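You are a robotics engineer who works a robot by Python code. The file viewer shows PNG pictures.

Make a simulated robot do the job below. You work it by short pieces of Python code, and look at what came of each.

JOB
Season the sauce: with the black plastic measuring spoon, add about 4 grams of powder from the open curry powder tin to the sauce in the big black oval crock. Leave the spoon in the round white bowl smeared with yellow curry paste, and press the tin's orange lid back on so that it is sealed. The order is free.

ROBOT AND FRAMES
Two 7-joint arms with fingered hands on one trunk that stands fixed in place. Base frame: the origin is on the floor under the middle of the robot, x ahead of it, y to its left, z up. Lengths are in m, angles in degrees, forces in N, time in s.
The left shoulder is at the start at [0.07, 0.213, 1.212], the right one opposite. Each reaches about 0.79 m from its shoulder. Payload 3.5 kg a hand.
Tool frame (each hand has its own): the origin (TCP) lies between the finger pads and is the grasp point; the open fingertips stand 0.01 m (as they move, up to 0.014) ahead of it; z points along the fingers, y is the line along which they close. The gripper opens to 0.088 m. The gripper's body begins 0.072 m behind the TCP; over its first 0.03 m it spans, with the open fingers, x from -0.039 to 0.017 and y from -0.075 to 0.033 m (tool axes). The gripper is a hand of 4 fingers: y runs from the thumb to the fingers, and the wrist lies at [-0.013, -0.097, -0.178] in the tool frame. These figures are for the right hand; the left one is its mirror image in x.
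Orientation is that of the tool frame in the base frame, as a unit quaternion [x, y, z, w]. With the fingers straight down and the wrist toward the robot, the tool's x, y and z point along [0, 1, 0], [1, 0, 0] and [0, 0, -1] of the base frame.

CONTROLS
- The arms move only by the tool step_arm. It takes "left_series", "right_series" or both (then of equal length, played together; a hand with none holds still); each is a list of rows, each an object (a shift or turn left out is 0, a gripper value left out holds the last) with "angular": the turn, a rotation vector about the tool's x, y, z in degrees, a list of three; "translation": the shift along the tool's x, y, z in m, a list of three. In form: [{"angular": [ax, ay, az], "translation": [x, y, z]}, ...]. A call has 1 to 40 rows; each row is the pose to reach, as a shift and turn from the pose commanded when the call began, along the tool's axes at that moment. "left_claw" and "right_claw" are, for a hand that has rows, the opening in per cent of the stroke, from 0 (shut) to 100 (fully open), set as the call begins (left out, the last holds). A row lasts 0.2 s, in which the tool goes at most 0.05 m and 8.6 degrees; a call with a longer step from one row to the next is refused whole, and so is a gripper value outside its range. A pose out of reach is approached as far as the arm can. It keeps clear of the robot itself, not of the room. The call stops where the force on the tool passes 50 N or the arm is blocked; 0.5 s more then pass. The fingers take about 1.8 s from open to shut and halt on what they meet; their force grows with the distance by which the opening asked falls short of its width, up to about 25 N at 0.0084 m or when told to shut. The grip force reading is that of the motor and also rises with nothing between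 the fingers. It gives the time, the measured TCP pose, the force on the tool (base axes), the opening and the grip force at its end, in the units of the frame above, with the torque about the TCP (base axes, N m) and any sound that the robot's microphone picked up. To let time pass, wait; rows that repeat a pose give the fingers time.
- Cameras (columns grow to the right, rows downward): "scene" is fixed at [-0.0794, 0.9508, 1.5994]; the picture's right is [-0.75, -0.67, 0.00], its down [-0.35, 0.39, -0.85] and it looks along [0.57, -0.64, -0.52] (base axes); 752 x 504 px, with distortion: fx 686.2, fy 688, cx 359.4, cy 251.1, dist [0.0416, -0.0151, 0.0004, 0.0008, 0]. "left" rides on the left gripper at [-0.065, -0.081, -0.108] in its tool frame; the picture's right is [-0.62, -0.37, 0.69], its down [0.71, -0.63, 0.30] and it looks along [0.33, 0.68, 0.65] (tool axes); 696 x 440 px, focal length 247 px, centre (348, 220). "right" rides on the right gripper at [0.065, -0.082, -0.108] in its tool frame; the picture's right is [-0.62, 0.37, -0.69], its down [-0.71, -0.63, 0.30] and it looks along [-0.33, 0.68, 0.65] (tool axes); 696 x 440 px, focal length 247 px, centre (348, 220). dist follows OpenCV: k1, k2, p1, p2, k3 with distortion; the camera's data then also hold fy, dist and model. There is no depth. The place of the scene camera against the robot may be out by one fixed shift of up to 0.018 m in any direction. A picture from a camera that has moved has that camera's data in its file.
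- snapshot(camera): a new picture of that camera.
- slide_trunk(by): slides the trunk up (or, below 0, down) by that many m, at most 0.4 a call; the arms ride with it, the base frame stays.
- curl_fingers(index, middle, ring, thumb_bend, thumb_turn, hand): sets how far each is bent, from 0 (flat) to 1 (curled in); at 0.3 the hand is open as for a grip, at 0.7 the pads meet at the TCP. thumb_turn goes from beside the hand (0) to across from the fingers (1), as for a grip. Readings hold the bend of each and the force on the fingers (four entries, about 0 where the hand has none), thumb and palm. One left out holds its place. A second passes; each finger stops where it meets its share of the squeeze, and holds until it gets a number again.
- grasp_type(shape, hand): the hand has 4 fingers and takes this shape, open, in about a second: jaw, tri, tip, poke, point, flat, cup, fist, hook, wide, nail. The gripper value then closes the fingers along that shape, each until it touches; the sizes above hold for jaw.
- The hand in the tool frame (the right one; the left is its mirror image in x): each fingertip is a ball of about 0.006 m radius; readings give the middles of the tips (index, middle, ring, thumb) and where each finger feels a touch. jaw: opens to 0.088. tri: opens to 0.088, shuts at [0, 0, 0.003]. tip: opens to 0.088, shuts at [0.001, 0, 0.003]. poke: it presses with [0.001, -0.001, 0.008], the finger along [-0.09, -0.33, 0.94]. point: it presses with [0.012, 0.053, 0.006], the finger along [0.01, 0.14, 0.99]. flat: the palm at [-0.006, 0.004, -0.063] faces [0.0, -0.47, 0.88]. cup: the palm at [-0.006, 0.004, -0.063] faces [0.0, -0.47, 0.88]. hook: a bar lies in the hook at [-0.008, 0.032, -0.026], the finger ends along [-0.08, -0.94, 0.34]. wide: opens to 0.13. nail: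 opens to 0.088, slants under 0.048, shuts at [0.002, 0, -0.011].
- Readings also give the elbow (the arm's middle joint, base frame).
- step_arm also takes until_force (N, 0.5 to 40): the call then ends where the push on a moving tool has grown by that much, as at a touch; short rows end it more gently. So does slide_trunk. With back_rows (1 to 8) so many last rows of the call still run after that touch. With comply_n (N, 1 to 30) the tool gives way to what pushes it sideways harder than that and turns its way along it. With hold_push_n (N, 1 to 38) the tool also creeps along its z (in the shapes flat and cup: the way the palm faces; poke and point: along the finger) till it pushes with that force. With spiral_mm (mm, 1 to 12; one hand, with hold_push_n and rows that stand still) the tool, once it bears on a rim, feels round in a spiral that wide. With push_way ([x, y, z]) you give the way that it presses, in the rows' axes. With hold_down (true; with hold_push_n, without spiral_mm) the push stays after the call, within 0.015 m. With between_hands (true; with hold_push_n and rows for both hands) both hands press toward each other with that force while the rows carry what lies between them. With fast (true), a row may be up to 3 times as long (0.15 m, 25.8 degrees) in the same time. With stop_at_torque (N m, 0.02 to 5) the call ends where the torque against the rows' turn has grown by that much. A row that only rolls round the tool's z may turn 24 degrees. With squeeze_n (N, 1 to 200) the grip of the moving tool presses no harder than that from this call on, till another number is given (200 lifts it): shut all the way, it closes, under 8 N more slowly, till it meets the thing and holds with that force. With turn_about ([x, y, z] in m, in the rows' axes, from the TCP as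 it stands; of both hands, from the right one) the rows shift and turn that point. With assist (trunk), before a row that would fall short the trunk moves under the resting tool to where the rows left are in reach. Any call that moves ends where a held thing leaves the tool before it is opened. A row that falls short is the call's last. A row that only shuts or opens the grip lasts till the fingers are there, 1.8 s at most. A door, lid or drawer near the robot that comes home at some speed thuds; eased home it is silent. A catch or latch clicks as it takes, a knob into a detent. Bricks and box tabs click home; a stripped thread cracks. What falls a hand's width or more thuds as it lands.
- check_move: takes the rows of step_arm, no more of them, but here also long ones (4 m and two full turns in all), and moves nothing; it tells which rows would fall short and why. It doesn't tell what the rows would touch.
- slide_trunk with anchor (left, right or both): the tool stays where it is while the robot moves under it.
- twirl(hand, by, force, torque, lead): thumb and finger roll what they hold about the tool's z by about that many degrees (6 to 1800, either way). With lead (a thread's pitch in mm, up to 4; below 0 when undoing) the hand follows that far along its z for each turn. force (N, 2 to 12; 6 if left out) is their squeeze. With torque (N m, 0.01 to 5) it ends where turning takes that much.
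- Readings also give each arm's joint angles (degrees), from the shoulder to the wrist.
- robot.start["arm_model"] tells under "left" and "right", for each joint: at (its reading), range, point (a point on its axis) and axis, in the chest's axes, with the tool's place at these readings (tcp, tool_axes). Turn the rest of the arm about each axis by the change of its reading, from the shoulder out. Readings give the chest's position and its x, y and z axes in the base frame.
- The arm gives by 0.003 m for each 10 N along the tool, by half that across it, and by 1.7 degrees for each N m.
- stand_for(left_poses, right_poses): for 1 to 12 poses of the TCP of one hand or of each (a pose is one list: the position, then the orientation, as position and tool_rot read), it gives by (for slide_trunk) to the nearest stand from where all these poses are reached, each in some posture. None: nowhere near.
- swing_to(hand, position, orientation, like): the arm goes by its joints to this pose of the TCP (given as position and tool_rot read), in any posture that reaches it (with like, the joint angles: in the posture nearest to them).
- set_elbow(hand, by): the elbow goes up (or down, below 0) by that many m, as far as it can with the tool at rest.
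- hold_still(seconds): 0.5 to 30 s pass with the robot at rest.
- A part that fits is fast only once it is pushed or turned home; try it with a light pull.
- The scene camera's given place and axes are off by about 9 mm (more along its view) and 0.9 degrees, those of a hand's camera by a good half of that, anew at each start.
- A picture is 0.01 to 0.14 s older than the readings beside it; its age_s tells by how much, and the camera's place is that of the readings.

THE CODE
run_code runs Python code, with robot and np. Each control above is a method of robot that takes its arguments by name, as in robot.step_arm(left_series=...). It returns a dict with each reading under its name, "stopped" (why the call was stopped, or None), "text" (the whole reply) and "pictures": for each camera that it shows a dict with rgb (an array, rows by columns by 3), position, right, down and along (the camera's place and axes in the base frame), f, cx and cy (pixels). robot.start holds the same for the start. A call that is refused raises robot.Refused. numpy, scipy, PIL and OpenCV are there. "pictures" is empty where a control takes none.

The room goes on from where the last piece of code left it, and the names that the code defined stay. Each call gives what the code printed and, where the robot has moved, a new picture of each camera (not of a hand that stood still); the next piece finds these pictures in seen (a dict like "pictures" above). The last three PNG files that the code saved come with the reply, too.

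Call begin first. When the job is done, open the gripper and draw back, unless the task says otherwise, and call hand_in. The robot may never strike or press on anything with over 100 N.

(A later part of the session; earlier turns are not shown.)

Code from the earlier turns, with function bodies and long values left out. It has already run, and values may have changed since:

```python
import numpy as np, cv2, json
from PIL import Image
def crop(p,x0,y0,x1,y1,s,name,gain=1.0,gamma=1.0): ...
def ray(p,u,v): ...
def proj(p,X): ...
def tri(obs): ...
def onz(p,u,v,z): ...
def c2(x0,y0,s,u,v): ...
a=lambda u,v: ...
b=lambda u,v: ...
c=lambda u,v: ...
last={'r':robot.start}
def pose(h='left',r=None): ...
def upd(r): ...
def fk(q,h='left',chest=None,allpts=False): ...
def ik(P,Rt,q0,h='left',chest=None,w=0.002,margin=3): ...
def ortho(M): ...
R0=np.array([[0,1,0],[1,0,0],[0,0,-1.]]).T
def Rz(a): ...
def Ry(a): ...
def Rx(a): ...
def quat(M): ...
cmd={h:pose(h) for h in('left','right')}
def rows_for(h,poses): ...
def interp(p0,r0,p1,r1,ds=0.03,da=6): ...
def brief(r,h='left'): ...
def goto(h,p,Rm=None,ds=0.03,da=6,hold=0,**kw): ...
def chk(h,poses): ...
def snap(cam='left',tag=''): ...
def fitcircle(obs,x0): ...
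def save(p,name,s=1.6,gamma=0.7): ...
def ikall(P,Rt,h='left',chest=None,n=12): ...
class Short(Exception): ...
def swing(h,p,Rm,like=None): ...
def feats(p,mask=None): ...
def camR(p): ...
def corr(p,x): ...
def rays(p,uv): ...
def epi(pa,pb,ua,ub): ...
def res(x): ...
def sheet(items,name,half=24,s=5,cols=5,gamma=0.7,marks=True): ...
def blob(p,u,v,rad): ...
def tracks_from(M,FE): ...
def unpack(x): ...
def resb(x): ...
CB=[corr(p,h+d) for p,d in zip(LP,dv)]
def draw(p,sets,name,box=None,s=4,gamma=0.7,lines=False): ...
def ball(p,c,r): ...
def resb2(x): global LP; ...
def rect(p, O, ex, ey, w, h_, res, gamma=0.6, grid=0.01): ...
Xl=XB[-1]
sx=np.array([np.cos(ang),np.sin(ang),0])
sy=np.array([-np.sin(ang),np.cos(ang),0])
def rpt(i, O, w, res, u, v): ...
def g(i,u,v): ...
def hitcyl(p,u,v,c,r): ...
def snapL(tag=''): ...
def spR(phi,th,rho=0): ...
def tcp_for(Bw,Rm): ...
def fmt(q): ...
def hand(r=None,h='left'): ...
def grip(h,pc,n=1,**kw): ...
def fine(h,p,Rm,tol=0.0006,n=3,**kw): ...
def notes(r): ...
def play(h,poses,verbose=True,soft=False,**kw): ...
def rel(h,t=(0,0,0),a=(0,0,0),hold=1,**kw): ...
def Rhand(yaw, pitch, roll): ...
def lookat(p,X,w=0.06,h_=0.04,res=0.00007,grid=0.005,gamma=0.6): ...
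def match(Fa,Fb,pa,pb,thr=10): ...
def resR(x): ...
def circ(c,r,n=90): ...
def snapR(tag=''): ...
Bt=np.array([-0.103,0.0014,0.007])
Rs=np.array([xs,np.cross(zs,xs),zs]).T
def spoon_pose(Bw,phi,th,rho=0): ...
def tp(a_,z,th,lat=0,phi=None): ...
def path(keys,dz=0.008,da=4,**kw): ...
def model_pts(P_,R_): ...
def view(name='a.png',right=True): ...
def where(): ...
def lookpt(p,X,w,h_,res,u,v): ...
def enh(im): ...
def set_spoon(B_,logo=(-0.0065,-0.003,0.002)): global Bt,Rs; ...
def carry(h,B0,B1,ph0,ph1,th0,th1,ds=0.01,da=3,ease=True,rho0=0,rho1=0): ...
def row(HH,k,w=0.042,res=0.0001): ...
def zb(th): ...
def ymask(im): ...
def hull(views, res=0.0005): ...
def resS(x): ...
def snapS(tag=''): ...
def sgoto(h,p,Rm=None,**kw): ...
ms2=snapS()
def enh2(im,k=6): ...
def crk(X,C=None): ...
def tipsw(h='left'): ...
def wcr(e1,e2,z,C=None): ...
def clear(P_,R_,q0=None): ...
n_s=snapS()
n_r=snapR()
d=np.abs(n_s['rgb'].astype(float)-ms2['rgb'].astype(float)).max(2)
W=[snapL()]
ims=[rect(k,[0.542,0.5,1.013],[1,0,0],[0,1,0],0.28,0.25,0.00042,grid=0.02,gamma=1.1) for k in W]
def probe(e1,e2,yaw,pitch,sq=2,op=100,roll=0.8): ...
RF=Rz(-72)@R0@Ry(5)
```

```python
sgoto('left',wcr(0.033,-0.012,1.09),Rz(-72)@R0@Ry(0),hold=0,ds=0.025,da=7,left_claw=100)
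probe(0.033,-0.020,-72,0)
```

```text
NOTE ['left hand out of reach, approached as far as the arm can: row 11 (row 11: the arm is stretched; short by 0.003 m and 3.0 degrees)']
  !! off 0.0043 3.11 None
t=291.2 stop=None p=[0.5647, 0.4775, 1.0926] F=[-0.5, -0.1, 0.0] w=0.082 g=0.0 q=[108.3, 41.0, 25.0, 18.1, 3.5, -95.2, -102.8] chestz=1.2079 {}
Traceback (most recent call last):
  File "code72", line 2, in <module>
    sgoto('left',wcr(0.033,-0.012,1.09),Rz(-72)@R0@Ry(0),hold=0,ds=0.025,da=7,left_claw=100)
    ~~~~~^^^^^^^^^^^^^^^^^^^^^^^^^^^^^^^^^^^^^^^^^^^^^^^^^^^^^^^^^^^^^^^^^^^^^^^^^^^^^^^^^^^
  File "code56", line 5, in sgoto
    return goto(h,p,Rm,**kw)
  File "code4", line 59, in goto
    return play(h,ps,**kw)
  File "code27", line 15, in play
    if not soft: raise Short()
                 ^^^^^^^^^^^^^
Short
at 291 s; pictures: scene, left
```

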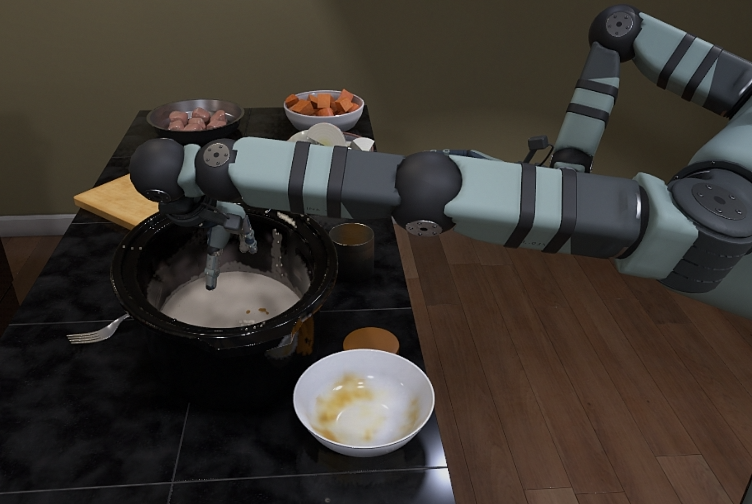

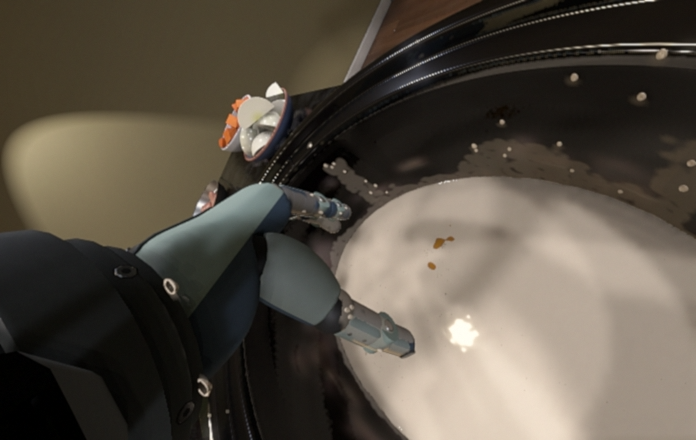

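```python
probe(0.033,-0.020,-70,1)
```

```text
q [105, 45, 25, 33, 1, -80, -107] 0.0 cam [-0.0776 -0.018 ] 1.117 wrist [-0.0331  0.0483] 1.18 j6 [-0.0332  0.0479] 1.179 j5 [-0.0704 -0.0105] 1.2 elb [0.2875 0.4132 1.2392]
{'width': 0.082, 'grasp_force': 0.0, 'shape': 'tri', 'bend': [0.3, 0.3, 0.95, 0.35, 0.97], 'finger forces': [0.0, 0.0, 0.1, 0.0, 0.0, 0.0], 'fingertips': [[-0.0071, 0.05, 0.0015], [0.0069, 0.0496, 0.0025], [0.0207, -0.0054, -0.0466], [0.0002, -0.0499, 0.0017]]}
None []
  NOTE ["stopped in row 4 (left hand): the force on the tool changed by as much as was asked; the commanded pose now lies on the row's line, as far along as the tool got"]
  !! off 0.007 0.61 stopped in row 4 (left hand): the force on the tool changed by as much as was asked; the commanded pose now lies on the row's line, as far along as the tool got
t=297.7 stop=stopped in row 4 (left hand): the force on the tool changed by as much as was asked; the commanded pose now lies on the row's line, as far along as the tool got p=[0.5601, 0.4643, 0.9994] F=[0.2, -0.8, 0.1] w=0.082 g=0.0 q=[108.3, 46.1, 23.2, 37.9, 1.1, -77.5, -106.2] chestz=1.2091 {}
tips [[0.5709, 0.415, 0.9974], [0.5839, 0.4202, 0.9966], [0.5772, 0.476, 1.0463], [0.5429, 0.5112, 0.9981]] F [0.1, 0.0, 0.0, 0.0, 0.0, 0.1] touch [] w 0.082
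{'width': 0.0304, 'grasp_force': 0.2, 'shape': 'tri', 'bend': [0.56, 0.56, 0.95, 0.56, 1.0], 'finger forces': [0.7, 0.0, 0.1, 0.0, 0.0, 0.0], 'fingertips': [[-0.0069, 0.021, 0.004], [0.0073, 0.0212, 0.0032], [0.0207, -0.0054, -0.0466], [0.0008, -0.0215, 0.0021]], 'touch': [[-0.0109, 0.022, 0.0097], None, None, None]}
None []
tips [[0.561, 0.4418, 0.994], [0.5744, 0.4465, 0.9949], [0.5772, 0.4755, 1.0451], [0.5534, 0.4843, 0.9963]] F [0.7, 0.0, 0.1, 0.0, 0.0, 0.0] touch [[0.5576, 0.4395, 0.9882], None, None, None] w 0.0304
{'width': 0.0098, 'grasp_force': 2.1, 'shape': 'tri', 'bend': [0.66, 0.67, 0.96, 0.64, 1.0], 'finger forces': [3.8, 1.1, 0.1, 0.0, 3.0, 0.0], 'fingertips': [[-0.0073, 0.0108, 0.0036], [0.0067, 0.011, 0.0024], [0.0207, -0.0054, -0.0466], [0.0, -0.0158, 0.0026]], 'touch': [[-0.0074, 0.0073, 0.0072], [0.0072, 0.0043, 0.0027], None, [0.0002, -0.0107, 0.0031]]}
None []
tips [[0.556, 0.4526, 0.9947], [0.5691, 0.4573, 0.9961], [0.5761, 0.4769, 1.0454], [0.5535, 0.48, 0.996]] F [3.8, 1.1, 0.1, 0.0, 3.0, 0.0] touch [[0.5547, 0.4559, 0.9912], [0.5673, 0.4637, 0.9958], None, [0.5555, 0.4753, 0.9955]] w 0.0098
at 301 s; pictures: scene, left, a.png
```

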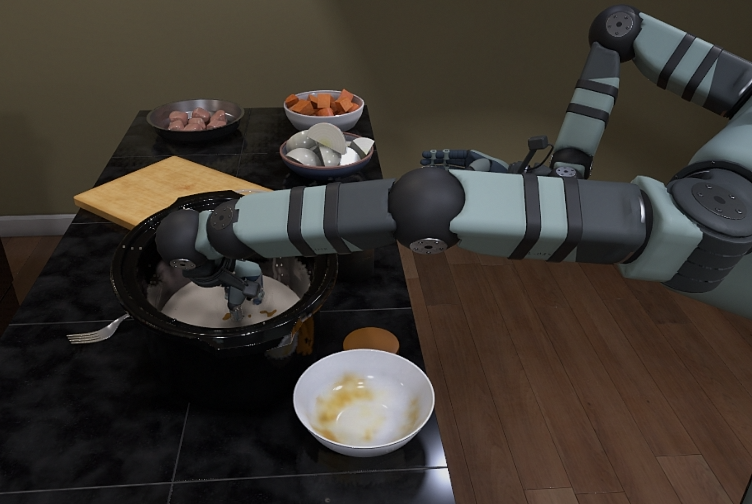

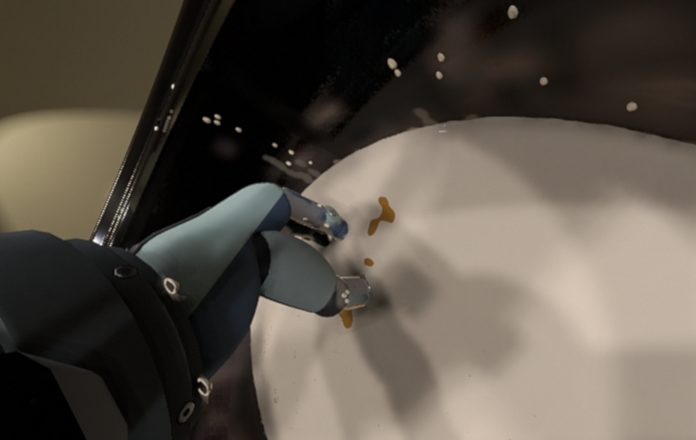

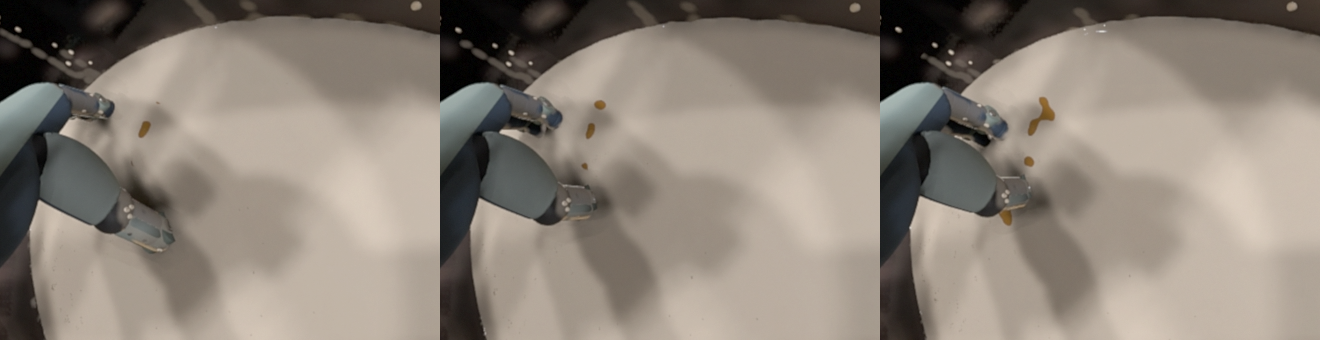

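```python
cmd['left']=pose();P_,R_=pose()
for dz in (0.003,0.009,0.016,0.024):
    sgoto('left',P_+[0,0,dz],R_,ds=0.002,hold=0,verbose=False);tipsw()
m11=snapL();crop(m11,200,60,660,440,2.8,'a.png',gamma=0.7);hand()
```

```text
tips [[0.559, 0.4508, 0.9966], [0.5721, 0.4555, 0.998], [0.5784, 0.4756, 1.0492], [0.5559, 0.4777, 0.9969]] F [1.9, 1.1, 0.0, 0.0, 2.9, 0.0] touch [[0.5569, 0.4567, 0.9958], [0.5708, 0.4603, 0.9971], None, [0.5592, 0.4724, 0.9973]] w 0.0092
tips [[0.558, 0.4513, 1.0028], [0.5711, 0.456, 1.0042], [0.5774, 0.4761, 1.0554], [0.5549, 0.4782, 1.0031]] F [1.7, 1.2, 0.0, 0.0, 2.9, 0.0] touch [[0.5556, 0.4565, 1.0014], [0.5693, 0.4621, 1.0035], None, [0.5582, 0.4742, 1.0037]] w 0.0092
tips [[0.5579, 0.4524, 1.0106], [0.571, 0.4571, 1.012], [0.5773, 0.4772, 1.0632], [0.5548, 0.4793, 1.0109]] F [1.8, 1.1, 0.0, 0.0, 2.9, 0.0] touch [[0.5559, 0.4582, 1.0106], [0.5697, 0.4623, 1.0109], None, [0.5573, 0.4743, 1.0116]] w 0.0092
tips [[0.5556, 0.4526, 1.0171], [0.5687, 0.4573, 1.0185], [0.575, 0.4774, 1.0697], [0.5525, 0.4795, 1.0174]] F [1.9, 1.0, 0.1, 0.0, 2.9, 0.1] touch [[0.5542, 0.4579, 1.0165], [0.5671, 0.4625, 1.0183], None, [0.5549, 0.4741, 1.0181]] w 0.0092
{'width': 0.0092, 'grasp_force': 2.8, 'shape': 'tri', 'bend': [0.66, 0.66, 0.97, 0.64, 1.0], 'finger forces': [1.9, 1.0, 0.1, 0.0, 2.9, 0.1], 'fingertips': [[-0.0073, 0.0108, 0.0036], [0.0067, 0.011, 0.0024], [0.0202, -0.0061, -0.0485], [-0.0008, -0.0155, 0.0036]], 'touch': [[-0.0067, 0.0054, 0.0043], [0.007, 0.0055, 0.0026], None, [-0.0004, -0.0096, 0.0029]]}
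at 308 s; pictures: scene, left, a.png
```

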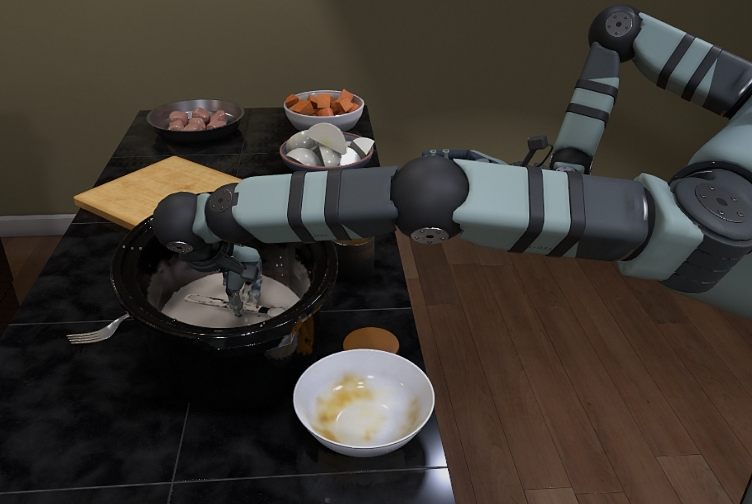

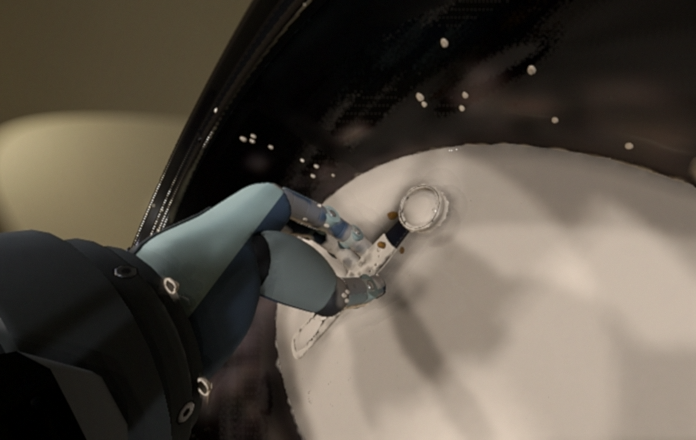

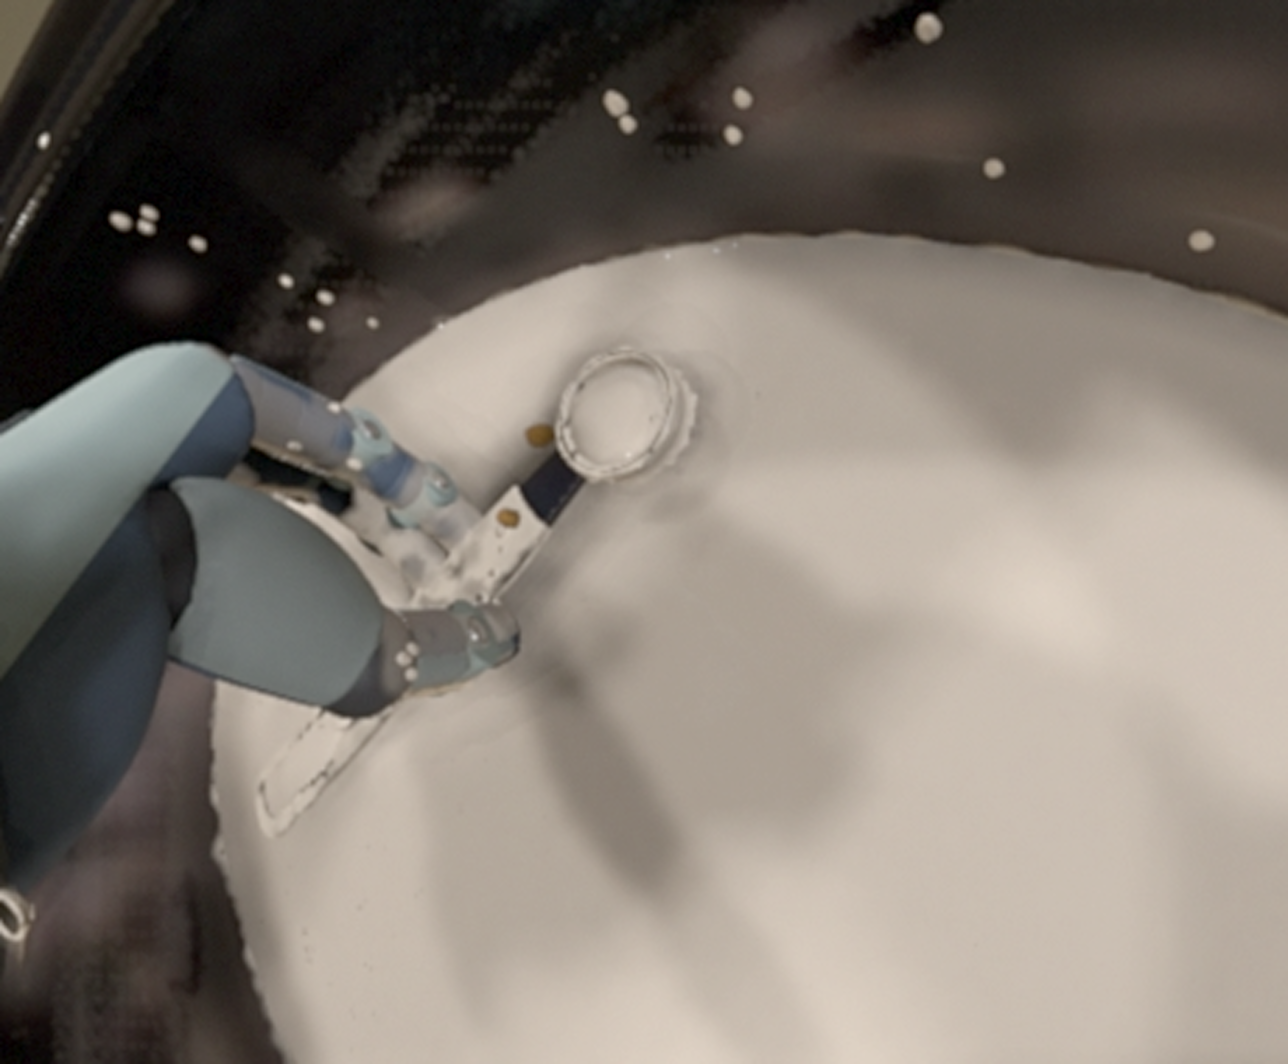

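```python
def ontool(p,u,v,zt):
    P_,R_=p['tcp'];o,d=ray(p,u,v);o=R_.T@(o-P_);d=R_.T@d;return o+d*(zt-o[2])/d[2]
bw=ontool(m11,200+619/2.8,60+413/2.8,0.001);en=ontool(m11,200+268/2.8,60+815/2.8,0.002);print(bw,en,np.linalg.norm(bw-en))
set_spoon(bw,logo=en)
def spoon_now():
    P_,R_=pose();Rm=R_@Rs;s_=-Rm[:,0];return P_+R_@Bt,np.degrees(np.arctan2(s_[1],s_[0])),np.degrees(np.arcsin(-s_[2]))
B_,ph,th=spoon_now();print(B_,ph,th)
cmd['left']=pose()
Ba=B_+[0,0,0.02]
play('left',carry('left',B_,Ba,ph,ph,th,0,ds=0.005),verbose=False);tipsw()
Bb=np.array([0.542,0.501,1.06])+0.06*np.array([np.cos(np.radians(-110)),np.sin(np.radians(-110)),0])
play('left',carry('left',Ba,Bb,ph,-110,0,0,ds=0.008,da=4));tipsw();m12=snapL()
for t in (30,45,60,90,110):
    P2,R2=spoon_pose(Bb,-110,t);print(t,end=' ');clear(P2,R2)
crop(m12,200,60,660,440,2.8,'a.png',gamma=0.7)
```

```text
[-0.0533 -0.0013  0.001 ] [ 0.0812 -0.0114  0.002 ] 0.1348623753028312
[0.5082 0.4479 1.0193] -155.3241169925529 0.27329592577366363
tips [[0.5566, 0.4525, 1.0379], [0.5698, 0.4573, 1.0393], [0.5757, 0.4778, 1.0904], [0.5535, 0.4795, 1.038]] F [1.8, 1.1, 0.0, 0.0, 3.0, 0.0] touch [[0.5546, 0.4585, 1.0371], [0.5674, 0.4627, 1.0393], None, [0.5558, 0.4746, 1.039]] w 0.0092
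t=315.0 stop=None p=[0.5456, 0.4925, 1.0619] F=[-0.2, -0.1, -0.5] w=0.0092 g=2.1 q=[143.8, 56.0, 11.4, 71.4, 23.3, -39.4, -83.5] chestz=1.2091 {}
   err [ 0.001  -0.0002  0.0005] 0.52
tips [[0.5524, 0.4814, 1.0582], [0.5584, 0.494, 1.0596], [0.5481, 0.5128, 1.1107], [0.5312, 0.4983, 1.0583]] F [1.8, 1.2, 0.1, 0.1, 2.9, 0.0] touch [[0.5478, 0.4838, 1.0578], [0.5536, 0.4967, 1.0594], None, [0.5366, 0.4968, 1.0591]] w 0.0092
30 q [159, 51, 2, 97, 27, -2, -89] 0.0 cam [-0.0639 -0.1398] 1.158 wrist [-0.0739 -0.1018] 1.251 j6 [-0.0737 -0.1021] 1.251 j5 [-0.1116 -0.1382] 1.301 elb [0.1648 0.4431 1.373 ]
45 q [161, 47, 1, 108, 28, 17, -90] 0.0 cam [-0.0598 -0.1626] 1.138 wrist [-0.0654 -0.1497] 1.238 j6 [-0.0653 -0.1499] 1.237 j5 [-0.1007 -0.1793] 1.293 elb [0.1665 0.4291 1.39  ]
60 q [157, 42, 2, 116, 31, 36, -88] 0.0 cam [-0.0569 -0.1794] 1.112 wrist [-0.0579 -0.1925] 1.212 j6 [-0.0578 -0.1925] 1.212 j5 [-0.0849 -0.2167] 1.274 elb [0.1844 0.4101 1.4011]
90 q [132, 61, 32, 123, 38, 82, -119] 0.0 cam [-0.0549 -0.1908] 1.051 wrist [-0.0475 -0.2516] 1.132 j6 [-0.0475 -0.2514] 1.131 j5 [-0.078  -0.2441] 1.197 elb [0.2048 0.4654 1.2937]
110 q [124, 44, 18, 120, 27, 103, -118] 0.0 cam [-0.0566 -0.1808] 1.011 wrist [-0.0451 -0.2652] 1.066 j6 [-0.045  -0.2648] 1.066 j5 [-0.0579 -0.258 ] 1.137 elb [0.2684 0.4124 1.3093]
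at 315 s; pictures: scene, left, a.png
```

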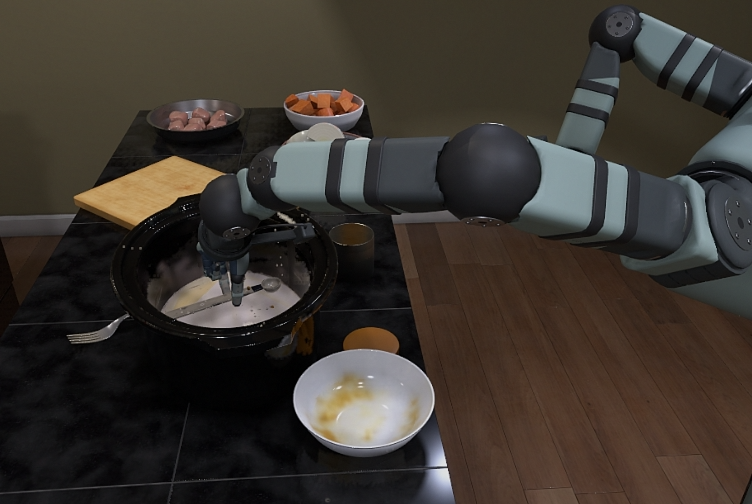

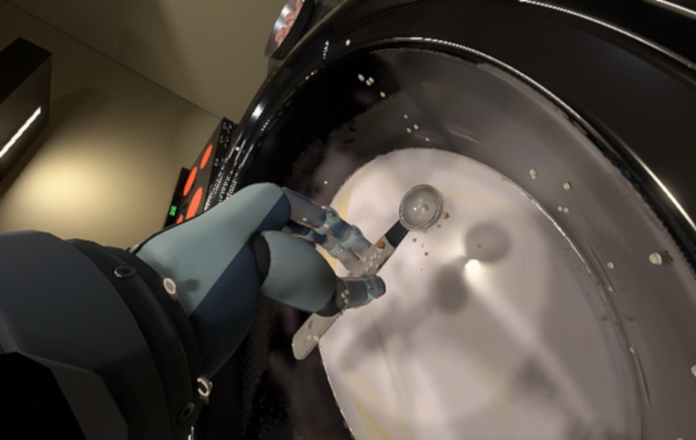

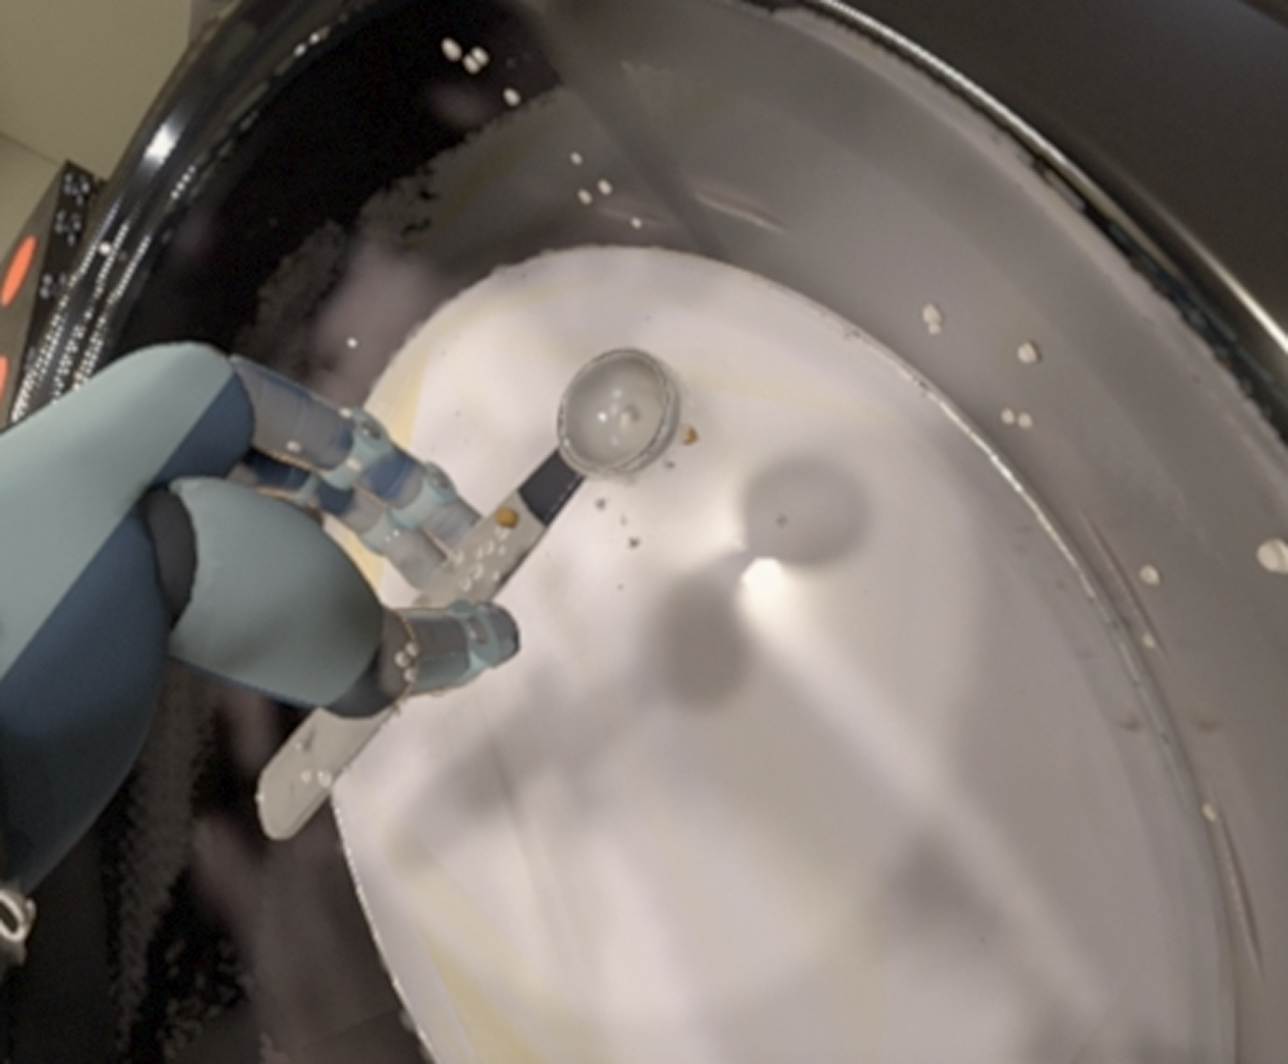

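```python
en2=None
Bc=np.array([0.535,0.475,1.145])
play('left',carry('left',Bb,Bc,-110,-100,0,0,ds=0.012,da=4),verbose=False);tipsw()
Bd=np.array([0.535,0.49,1.145]);clear(*spoon_pose(Bd,-90,55))
play('left',carry('left',Bc,Bd,-100,-90,0,55,ds=0.012,da=5));tipsw()
upd(robot.hold_still(seconds=2));m13=snapL();tipsw()
crop(m13,260,120,500,400,4,'a.png',gamma=0.7)
```

```text
tips [[0.5566, 0.5192, 1.1434], [0.5625, 0.5318, 1.1454], [0.5493, 0.5487, 1.1965], [0.5349, 0.5314, 1.1449]] F [0.7, 1.7, 0.0, 0.0, 2.7, 0.0] touch [[0.5543, 0.5204, 1.1497], [0.5572, 0.5337, 1.1443], None, [0.5401, 0.5306, 1.1455]] w 0.009
q [157, 27, 1, 98, 44, 11, -69] 0.0 cam [-0.0251 -0.1448] 1.206 wrist [-0.026  -0.1499] 1.307 j6 [-0.0259 -0.1499] 1.306 j5 [-0.0383 -0.2036] 1.353 elb [0.2007 0.3481 1.439 ]
t=321.0 stop=None p=[0.5409, 0.5189, 1.1901] F=[-0.2, 0.4, -0.1] w=0.0096 g=2.2 q=[157.7, 30.4, 4.9, 98.0, 47.3, 13.1, -70.9] chestz=1.2102 {}
   err [ 0.0006 -0.0004  0.0008] 0.35
tips [[0.5459, 0.5176, 1.1821], [0.5526, 0.527, 1.1934], [0.5369, 0.4904, 1.2359], [0.5288, 0.522, 1.1889]] F [0.3, 2.0, 0.0, 0.0, 2.2, 0.0] touch [[0.5473, 0.5111, 1.1892], [0.5485, 0.5261, 1.1933], None, [0.532, 0.5218, 1.1903]] w 0.0096
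tips [[0.5456, 0.5169, 1.1839], [0.5523, 0.5263, 1.1952], [0.5365, 0.4899, 1.2378], [0.5285, 0.5214, 1.1907]] F [0.2, 2.0, 0.0, 0.0, 2.3, 0.0] touch [[0.5469, 0.5102, 1.1911], [0.5481, 0.525, 1.1943], None, [0.5321, 0.5213, 1.1924]] w 0.0096
at 323 s; pictures: scene, left, a.png
```

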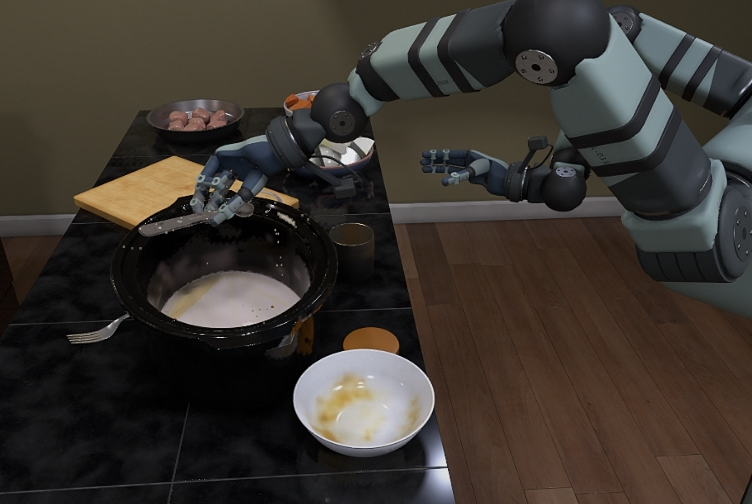

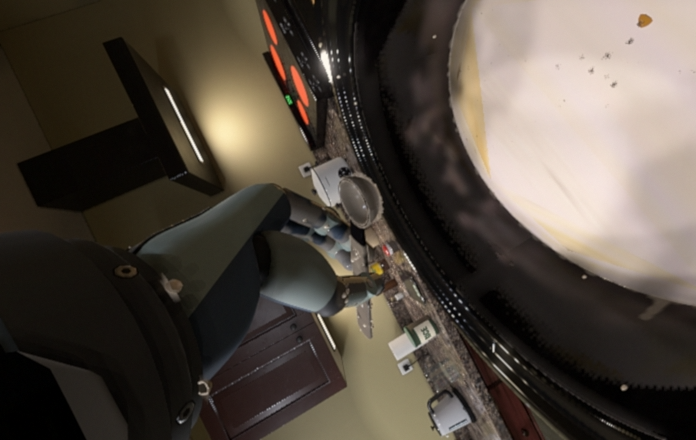

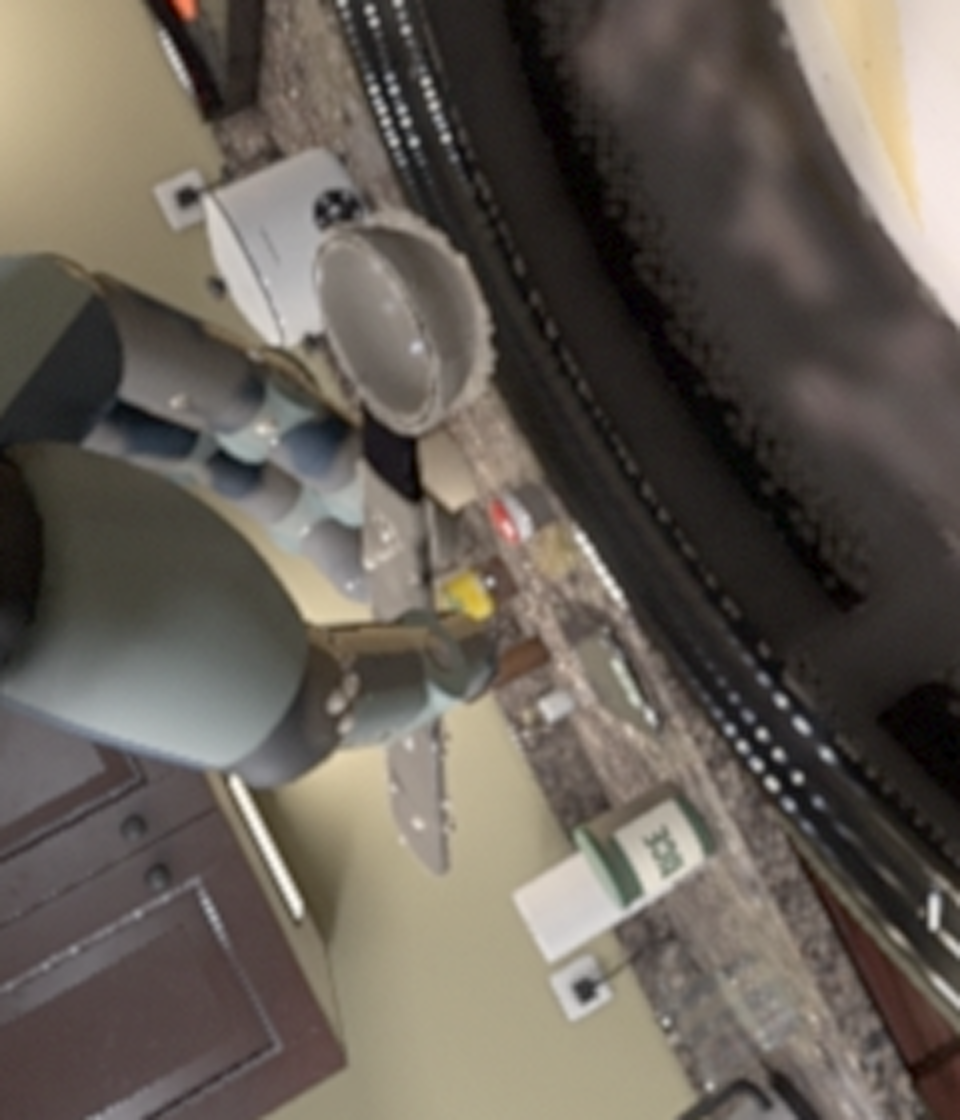

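```python
l1=snapL();s1=snapS();r1_=snapR()
crop(s1,120,170,290,260,7,'a.png',gamma=0.6)
crop(l1,300,150,430,360,5,'b.png',gamma=0.7)
tipsw()
```

```text
tips [[0.5456, 0.5169, 1.1839], [0.5523, 0.5263, 1.1952], [0.5365, 0.4899, 1.2378], [0.5285, 0.5214, 1.1907]] F [0.2, 2.0, 0.0, 0.0, 2.3, 0.0] touch [[0.5469, 0.5102, 1.1911], [0.5481, 0.525, 1.1943], None, [0.5321, 0.5213, 1.1924]] w 0.0096
at 323 s; pictures: a.png, b.png
```

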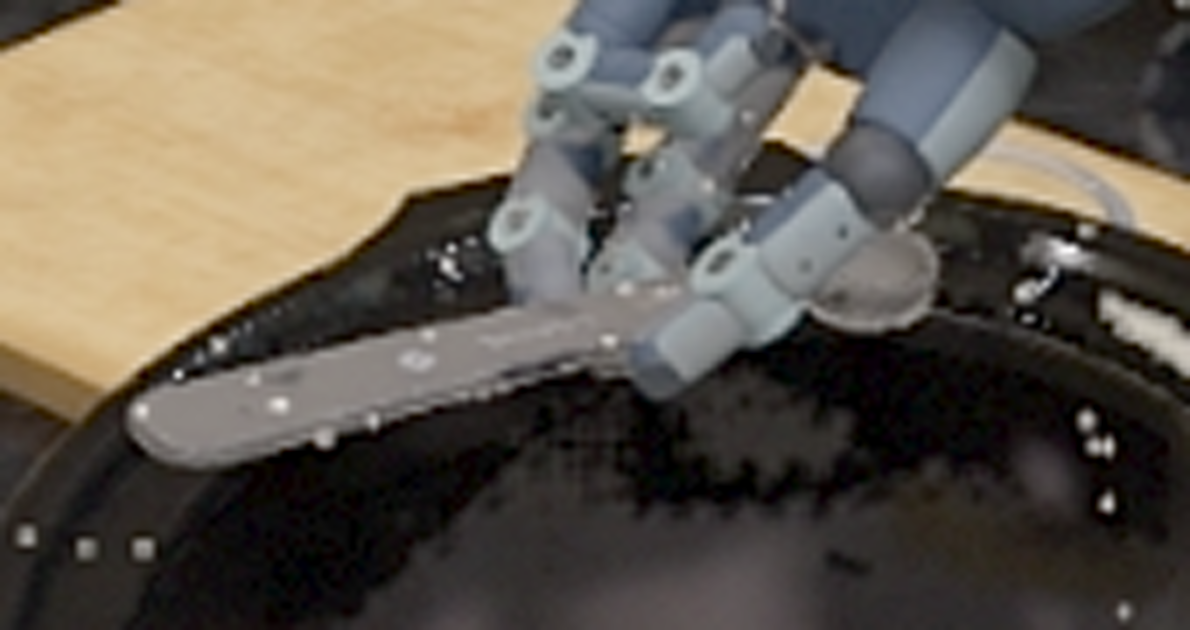

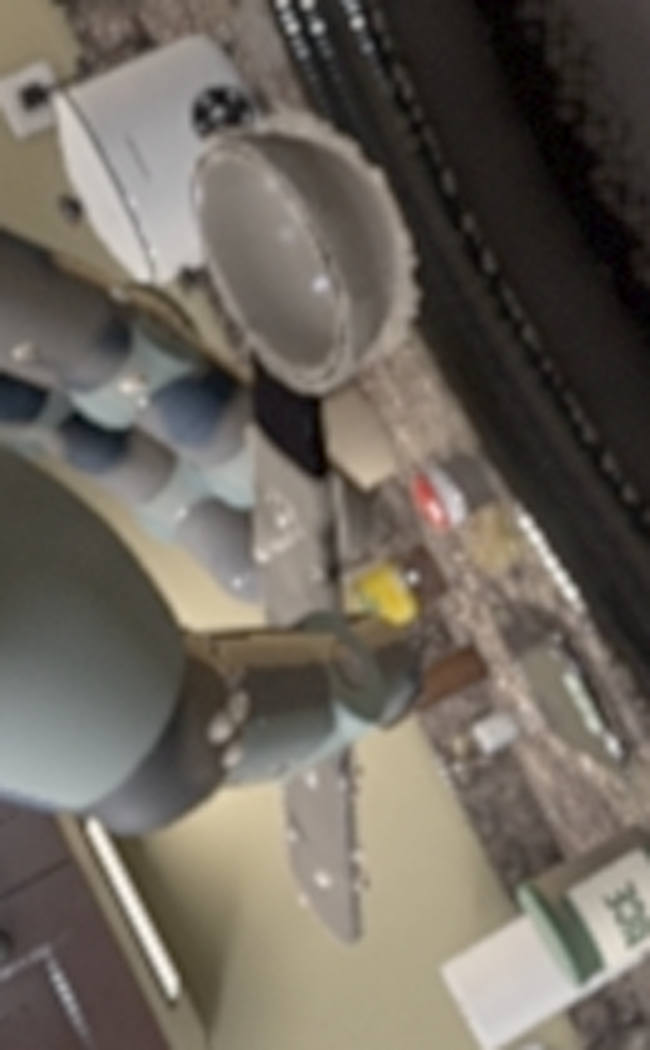

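```python
P_,R_=pose()
Xb,e1_=tri([(s1,*c2(120,170,7,872,268)),(l1,*c2(300,150,5,272,262))]);Xe,e2_=tri([(s1,*c2(120,170,7,152,442)),(l1,*c2(300,150,5,328,925))])
print(Xb,e1_,Xe,e2_,np.linalg.norm(Xb-Xe));d=(Xb-Xe)/np.linalg.norm(Xb-Xe);print('dir',d,np.degrees(np.arctan2(d[1],d[0])),np.degrees(np.arcsin(d[2])))
print('tool',R_.T@(Xb-P_),R_.T@(Xe-P_))
def gb(i,u,v): return rpt(i,[0.31,0.49,1.03],0.22,0.0005,u%440,v%440)
ob=[gb(0,377,195),gb(0,210,28),gb(0,210,361),gb(0,92,312),gb(0,328,312),gb(12,1256,200),gb(12,1090,361),gb(12,1208,313),gb(12,1205,77),gb(8,810,190),gb(8,645,19),gb(8,765,70),gb(8,770,295),gb(8,530,65)]
ob+=[(s1,293.5,397),(s1,435,397),(s1,364,349),(s1,364,447.5)]
x,f=fitcircle(ob,[.305,.503,1.03,.083]);print(x,f.round(4));BW=x
```

```text
[0.54   0.4638 1.1844] [0.0031 0.0031] [0.5409 0.6099 1.2109] [0.0056 0.0056] 0.14848146498235879
dir [-0.0062 -0.9839 -0.1787] -90.35963889914065 -10.29620357049233
tool [-0.037   0.0024 -0.0405] [ 0.0676 -0.0051  0.0646]
[0.3064 0.4995 1.0364 0.0814] [-0.0013  0.0013 -0.0004  0.0013 -0.0016 -0.0027 -0.0008 -0.0018 -0.0024  0.0023  0.0014  0.0031  0.0013 -0.0009  0.0014  0.0022  0.0013 -0.0039]
at 323 s; pictures: none, as the robot has not moved
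```

```python
def set_spoon2(B_,E_):
    global Bt,Rs,Et
    Bt=np.array(B_,float);Et=np.array(E_,float);xs=(Et-Bt)/np.linalg.norm(Et-Bt);ys=np.array([0,1.,0]);ys-=xs*(xs@ys);ys/=np.linalg.norm(ys);Rs=np.array([xs,ys,np.cross(xs,ys)]).T
set_spoon2([-0.037,0.002,-0.0405],[0.0668,-0.005,0.0638])
# jug rim from the early views
def gj(i,u,v): 
    X=Xl+0.03*sx+sx*(u-666)*0.00015-sy*(v-166)*0.00015; return X
ob=[(CB[4],670/1.6,412/1.6),(CB[4],780/1.6,313/1.6),(CB[4],888/1.6,410/1.6),(CB[4],845/1.6,495/1.6),(CB[4],700/1.6,340/1.6),(CB[4],860/1.6,350/1.6),(CB[3],678/1.6,320/1.6),(CB[3],880/1.6,270/1.6),(CB[3],830/1.6,212/1.6),(CB[3],720/1.6,238/1.6),(CB[8],679/1.6,325/1.6),(CB[8],872/1.6,290/1.6),(CB[8],785/1.6,224/1.6),(CB[8],840/1.6,358/1.6),(CB[5],649/1.6,425/1.6),(CB[5],955/1.6,430/1.6),(CB[5],790/1.6,298/1.6),(CB[5],900/1.6,543/1.6)]
x,f=fitcircle(ob,[.70,.32,1.077,.055]);print(x,np.abs(f).max());JUG=x
B_,ph,th=spoon_now();print(B_,ph,th);cmd['left']=pose()
def sdir(phi): return np.array([np.cos(np.radians(phi)),np.sin(np.radians(phi)),0])
PJ=-95;BJ=np.array([*JUG[:2],1.081])+0.0745*sdir(PJ);print(BJ)
chk('left',[spoon_pose(B_+[0,0,0.06],ph,th),spoon_pose(BJ+[0,-0.015,0.16],PJ,th),spoon_pose(BJ+[0,-0.015,0.02],PJ,0),spoon_pose(BJ,PJ,0)])
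play('left',carry('left',B_,B_+[0,0,0.06],ph,ph,th,th,ds=0.012),verbose=False);tipsw()
Be=BJ+[0,-0.015,0.16]
play('left',carry('left',B_+[0,0,0.06],Be,ph,PJ,th,th,ds=0.015));tipsw()
```

```text
[0.7036 0.3321 1.0735 0.0567] 0.0015609934003700879
[0.5396 0.4638 1.1844] -90.53478634005045 10.289832035011154
[0.6971 0.2579 1.081 ]
every row is in reach
left fingertips at the last pose, as now bent (base frame): [[0.708, 0.31, 1.069], [0.714, 0.32, 1.079], [0.694, 0.294, 1.126], [0.69, 0.317, 1.074]]
tips [[0.5452, 0.5171, 1.2439], [0.5515, 0.5264, 1.2554], [0.5336, 0.4899, 1.2971], [0.5279, 0.5216, 1.2499]] F [0.3, 2.0, 0.1, 0.0, 2.3, 0.0] touch [[0.5463, 0.5096, 1.2512], [0.5476, 0.5249, 1.2548], None, [0.5312, 0.5208, 1.2516]] w 0.0096
t=330.6 stop=None p=[0.7028, 0.2966, 1.2453] F=[0.5, -0.8, -0.1] w=0.0096 g=2.9 q=[129.7, -5.1, 15.6, 47.3, 54.3, -15.8, -67.4] chestz=1.2084 {}
   err [ 0.0003 -0.0004 -0.0032] 0.49
tips [[0.708, 0.2949, 1.2375], [0.715, 0.3036, 1.249], [0.6944, 0.2688, 1.2909], [0.6911, 0.3008, 1.2436]] F [0.1, 1.9, 0.1, 0.0, 2.2, 0.0] touch [None, [0.7105, 0.3034, 1.2486], None, [0.6958, 0.2999, 1.2456]] w 0.0096
at 331 s; pictures: scene, left
```

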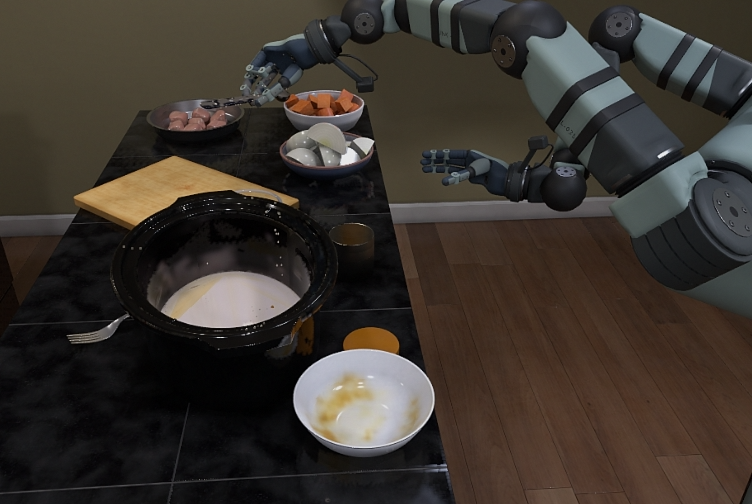

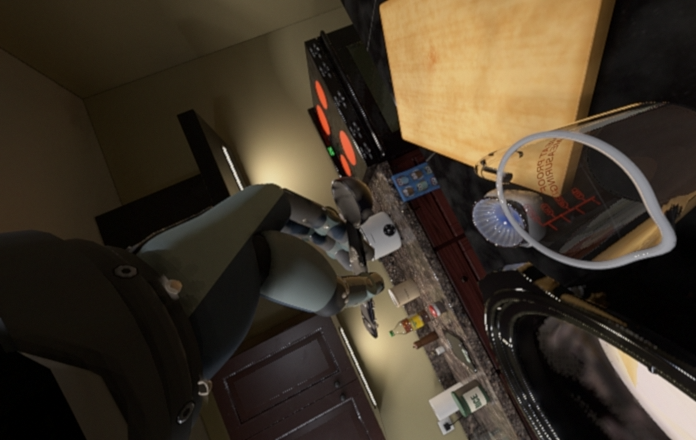

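```python
l1=snapL();s1=snapS();r1_=snapR()
def spoon_pts(P_,R_):
    Rm=R_@Rs;B=P_+R_@Bt;a_=np.linspace(0,2*np.pi,30)
    ring=B+0.0129*(np.outer(np.cos(a_),Rm[:,0])+np.outer(np.sin(a_),Rm[:,1]))
    t=np.linspace(0.013,0.147,20);w=np.interp(t,[0.013,0.04,0.147],[0.005,0.0072,0.0087])
    return np.vstack([ring,B+np.outer(t,Rm[:,0])+np.outer(w,Rm[:,1]),B+np.outer(t,Rm[:,0])-np.outer(w,Rm[:,1])])
mp=spoon_pts(*pose())
Image.fromarray(np.hstack([draw(l1,[(proj(l1,mp),(0,255,0))],None,(300,160,420,360),4,gamma=0.5),draw(s1,[(proj(s1,mp),(0,255,0))],None,(190,50,300,150),8,gamma=0.6)])).save('a.png')
```

```text
at 331 s; pictures: a.png
```

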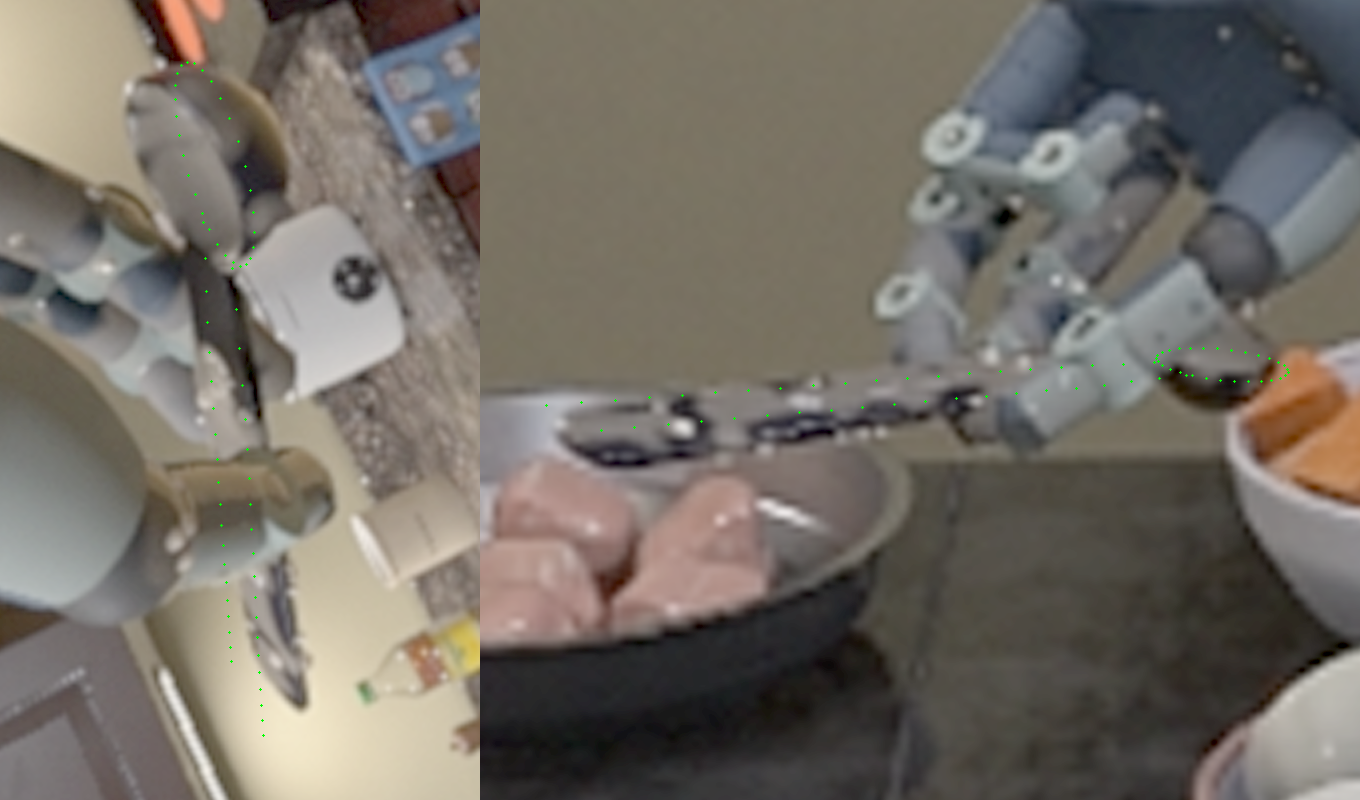

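```python
set_spoon2([-0.033,0.002,-0.044],[0.061,-0.005,0.069])
B_,ph,th=spoon_now();cmd['left']=pose();print(B_,ph,th)
BJ=np.array([*JUG[:2],1.081])+0.078*sdir(PJ)
Bf=BJ+0.022*sdir(PJ)+[0,0,0.075];Bg=BJ+0.022*sdir(PJ)+[0,0,0.016]
play('left',carry('left',B_,Bf,ph,PJ,th,2,ds=0.015)+carry('left',Bf,Bg,PJ,PJ,2,2,ds=0.01),until_force=3);tipsw()
l1=snapL();r1_=snapR();mp=spoon_pts(*pose());jr=circ(JUG[:3],JUG[3])
u,v=proj(r1_,mp.mean(0))[0]
Image.fromarray(np.hstack([draw(l1,[(proj(l1,mp),(0,255,0)),(proj(l1,jr),(255,0,0))],None,(290,150,470,370),4,gamma=0.5),draw(r1_,[(proj(r1_,mp),(0,255,0)),(proj(r1_,jr),(255,0,0))],None,(int(u)-60,int(v)-80,int(u)+60,int(v)+80),5.5,gamma=0.6)])).save('a.png')
```

```text
[0.6973 0.2419 1.243 ] -95.09404880084149 5.330065378987278
t=337.4 stop=None p=[0.6998, 0.2894, 1.0968] F=[-0.3, 0.0, 0.9] w=0.0096 g=1.8 q=[120.8, -0.9, 21.4, 62.3, 52.7, 3.5, -52.5] chestz=1.2079 {}
   err [-0.0005  0.0021  0.0006] 0.57
tips [[0.7051, 0.2873, 1.0892], [0.712, 0.2966, 1.1003], [0.6909, 0.2639, 1.1436], [0.6881, 0.2935, 1.0948]] F [0.1, 1.9, 0.0, 0.1, 2.1, 0.1] touch [None, [0.7078, 0.2957, 1.1], None, [0.6923, 0.2925, 1.0971]] w 0.0096
at 337 s; pictures: scene, left, a.png
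```

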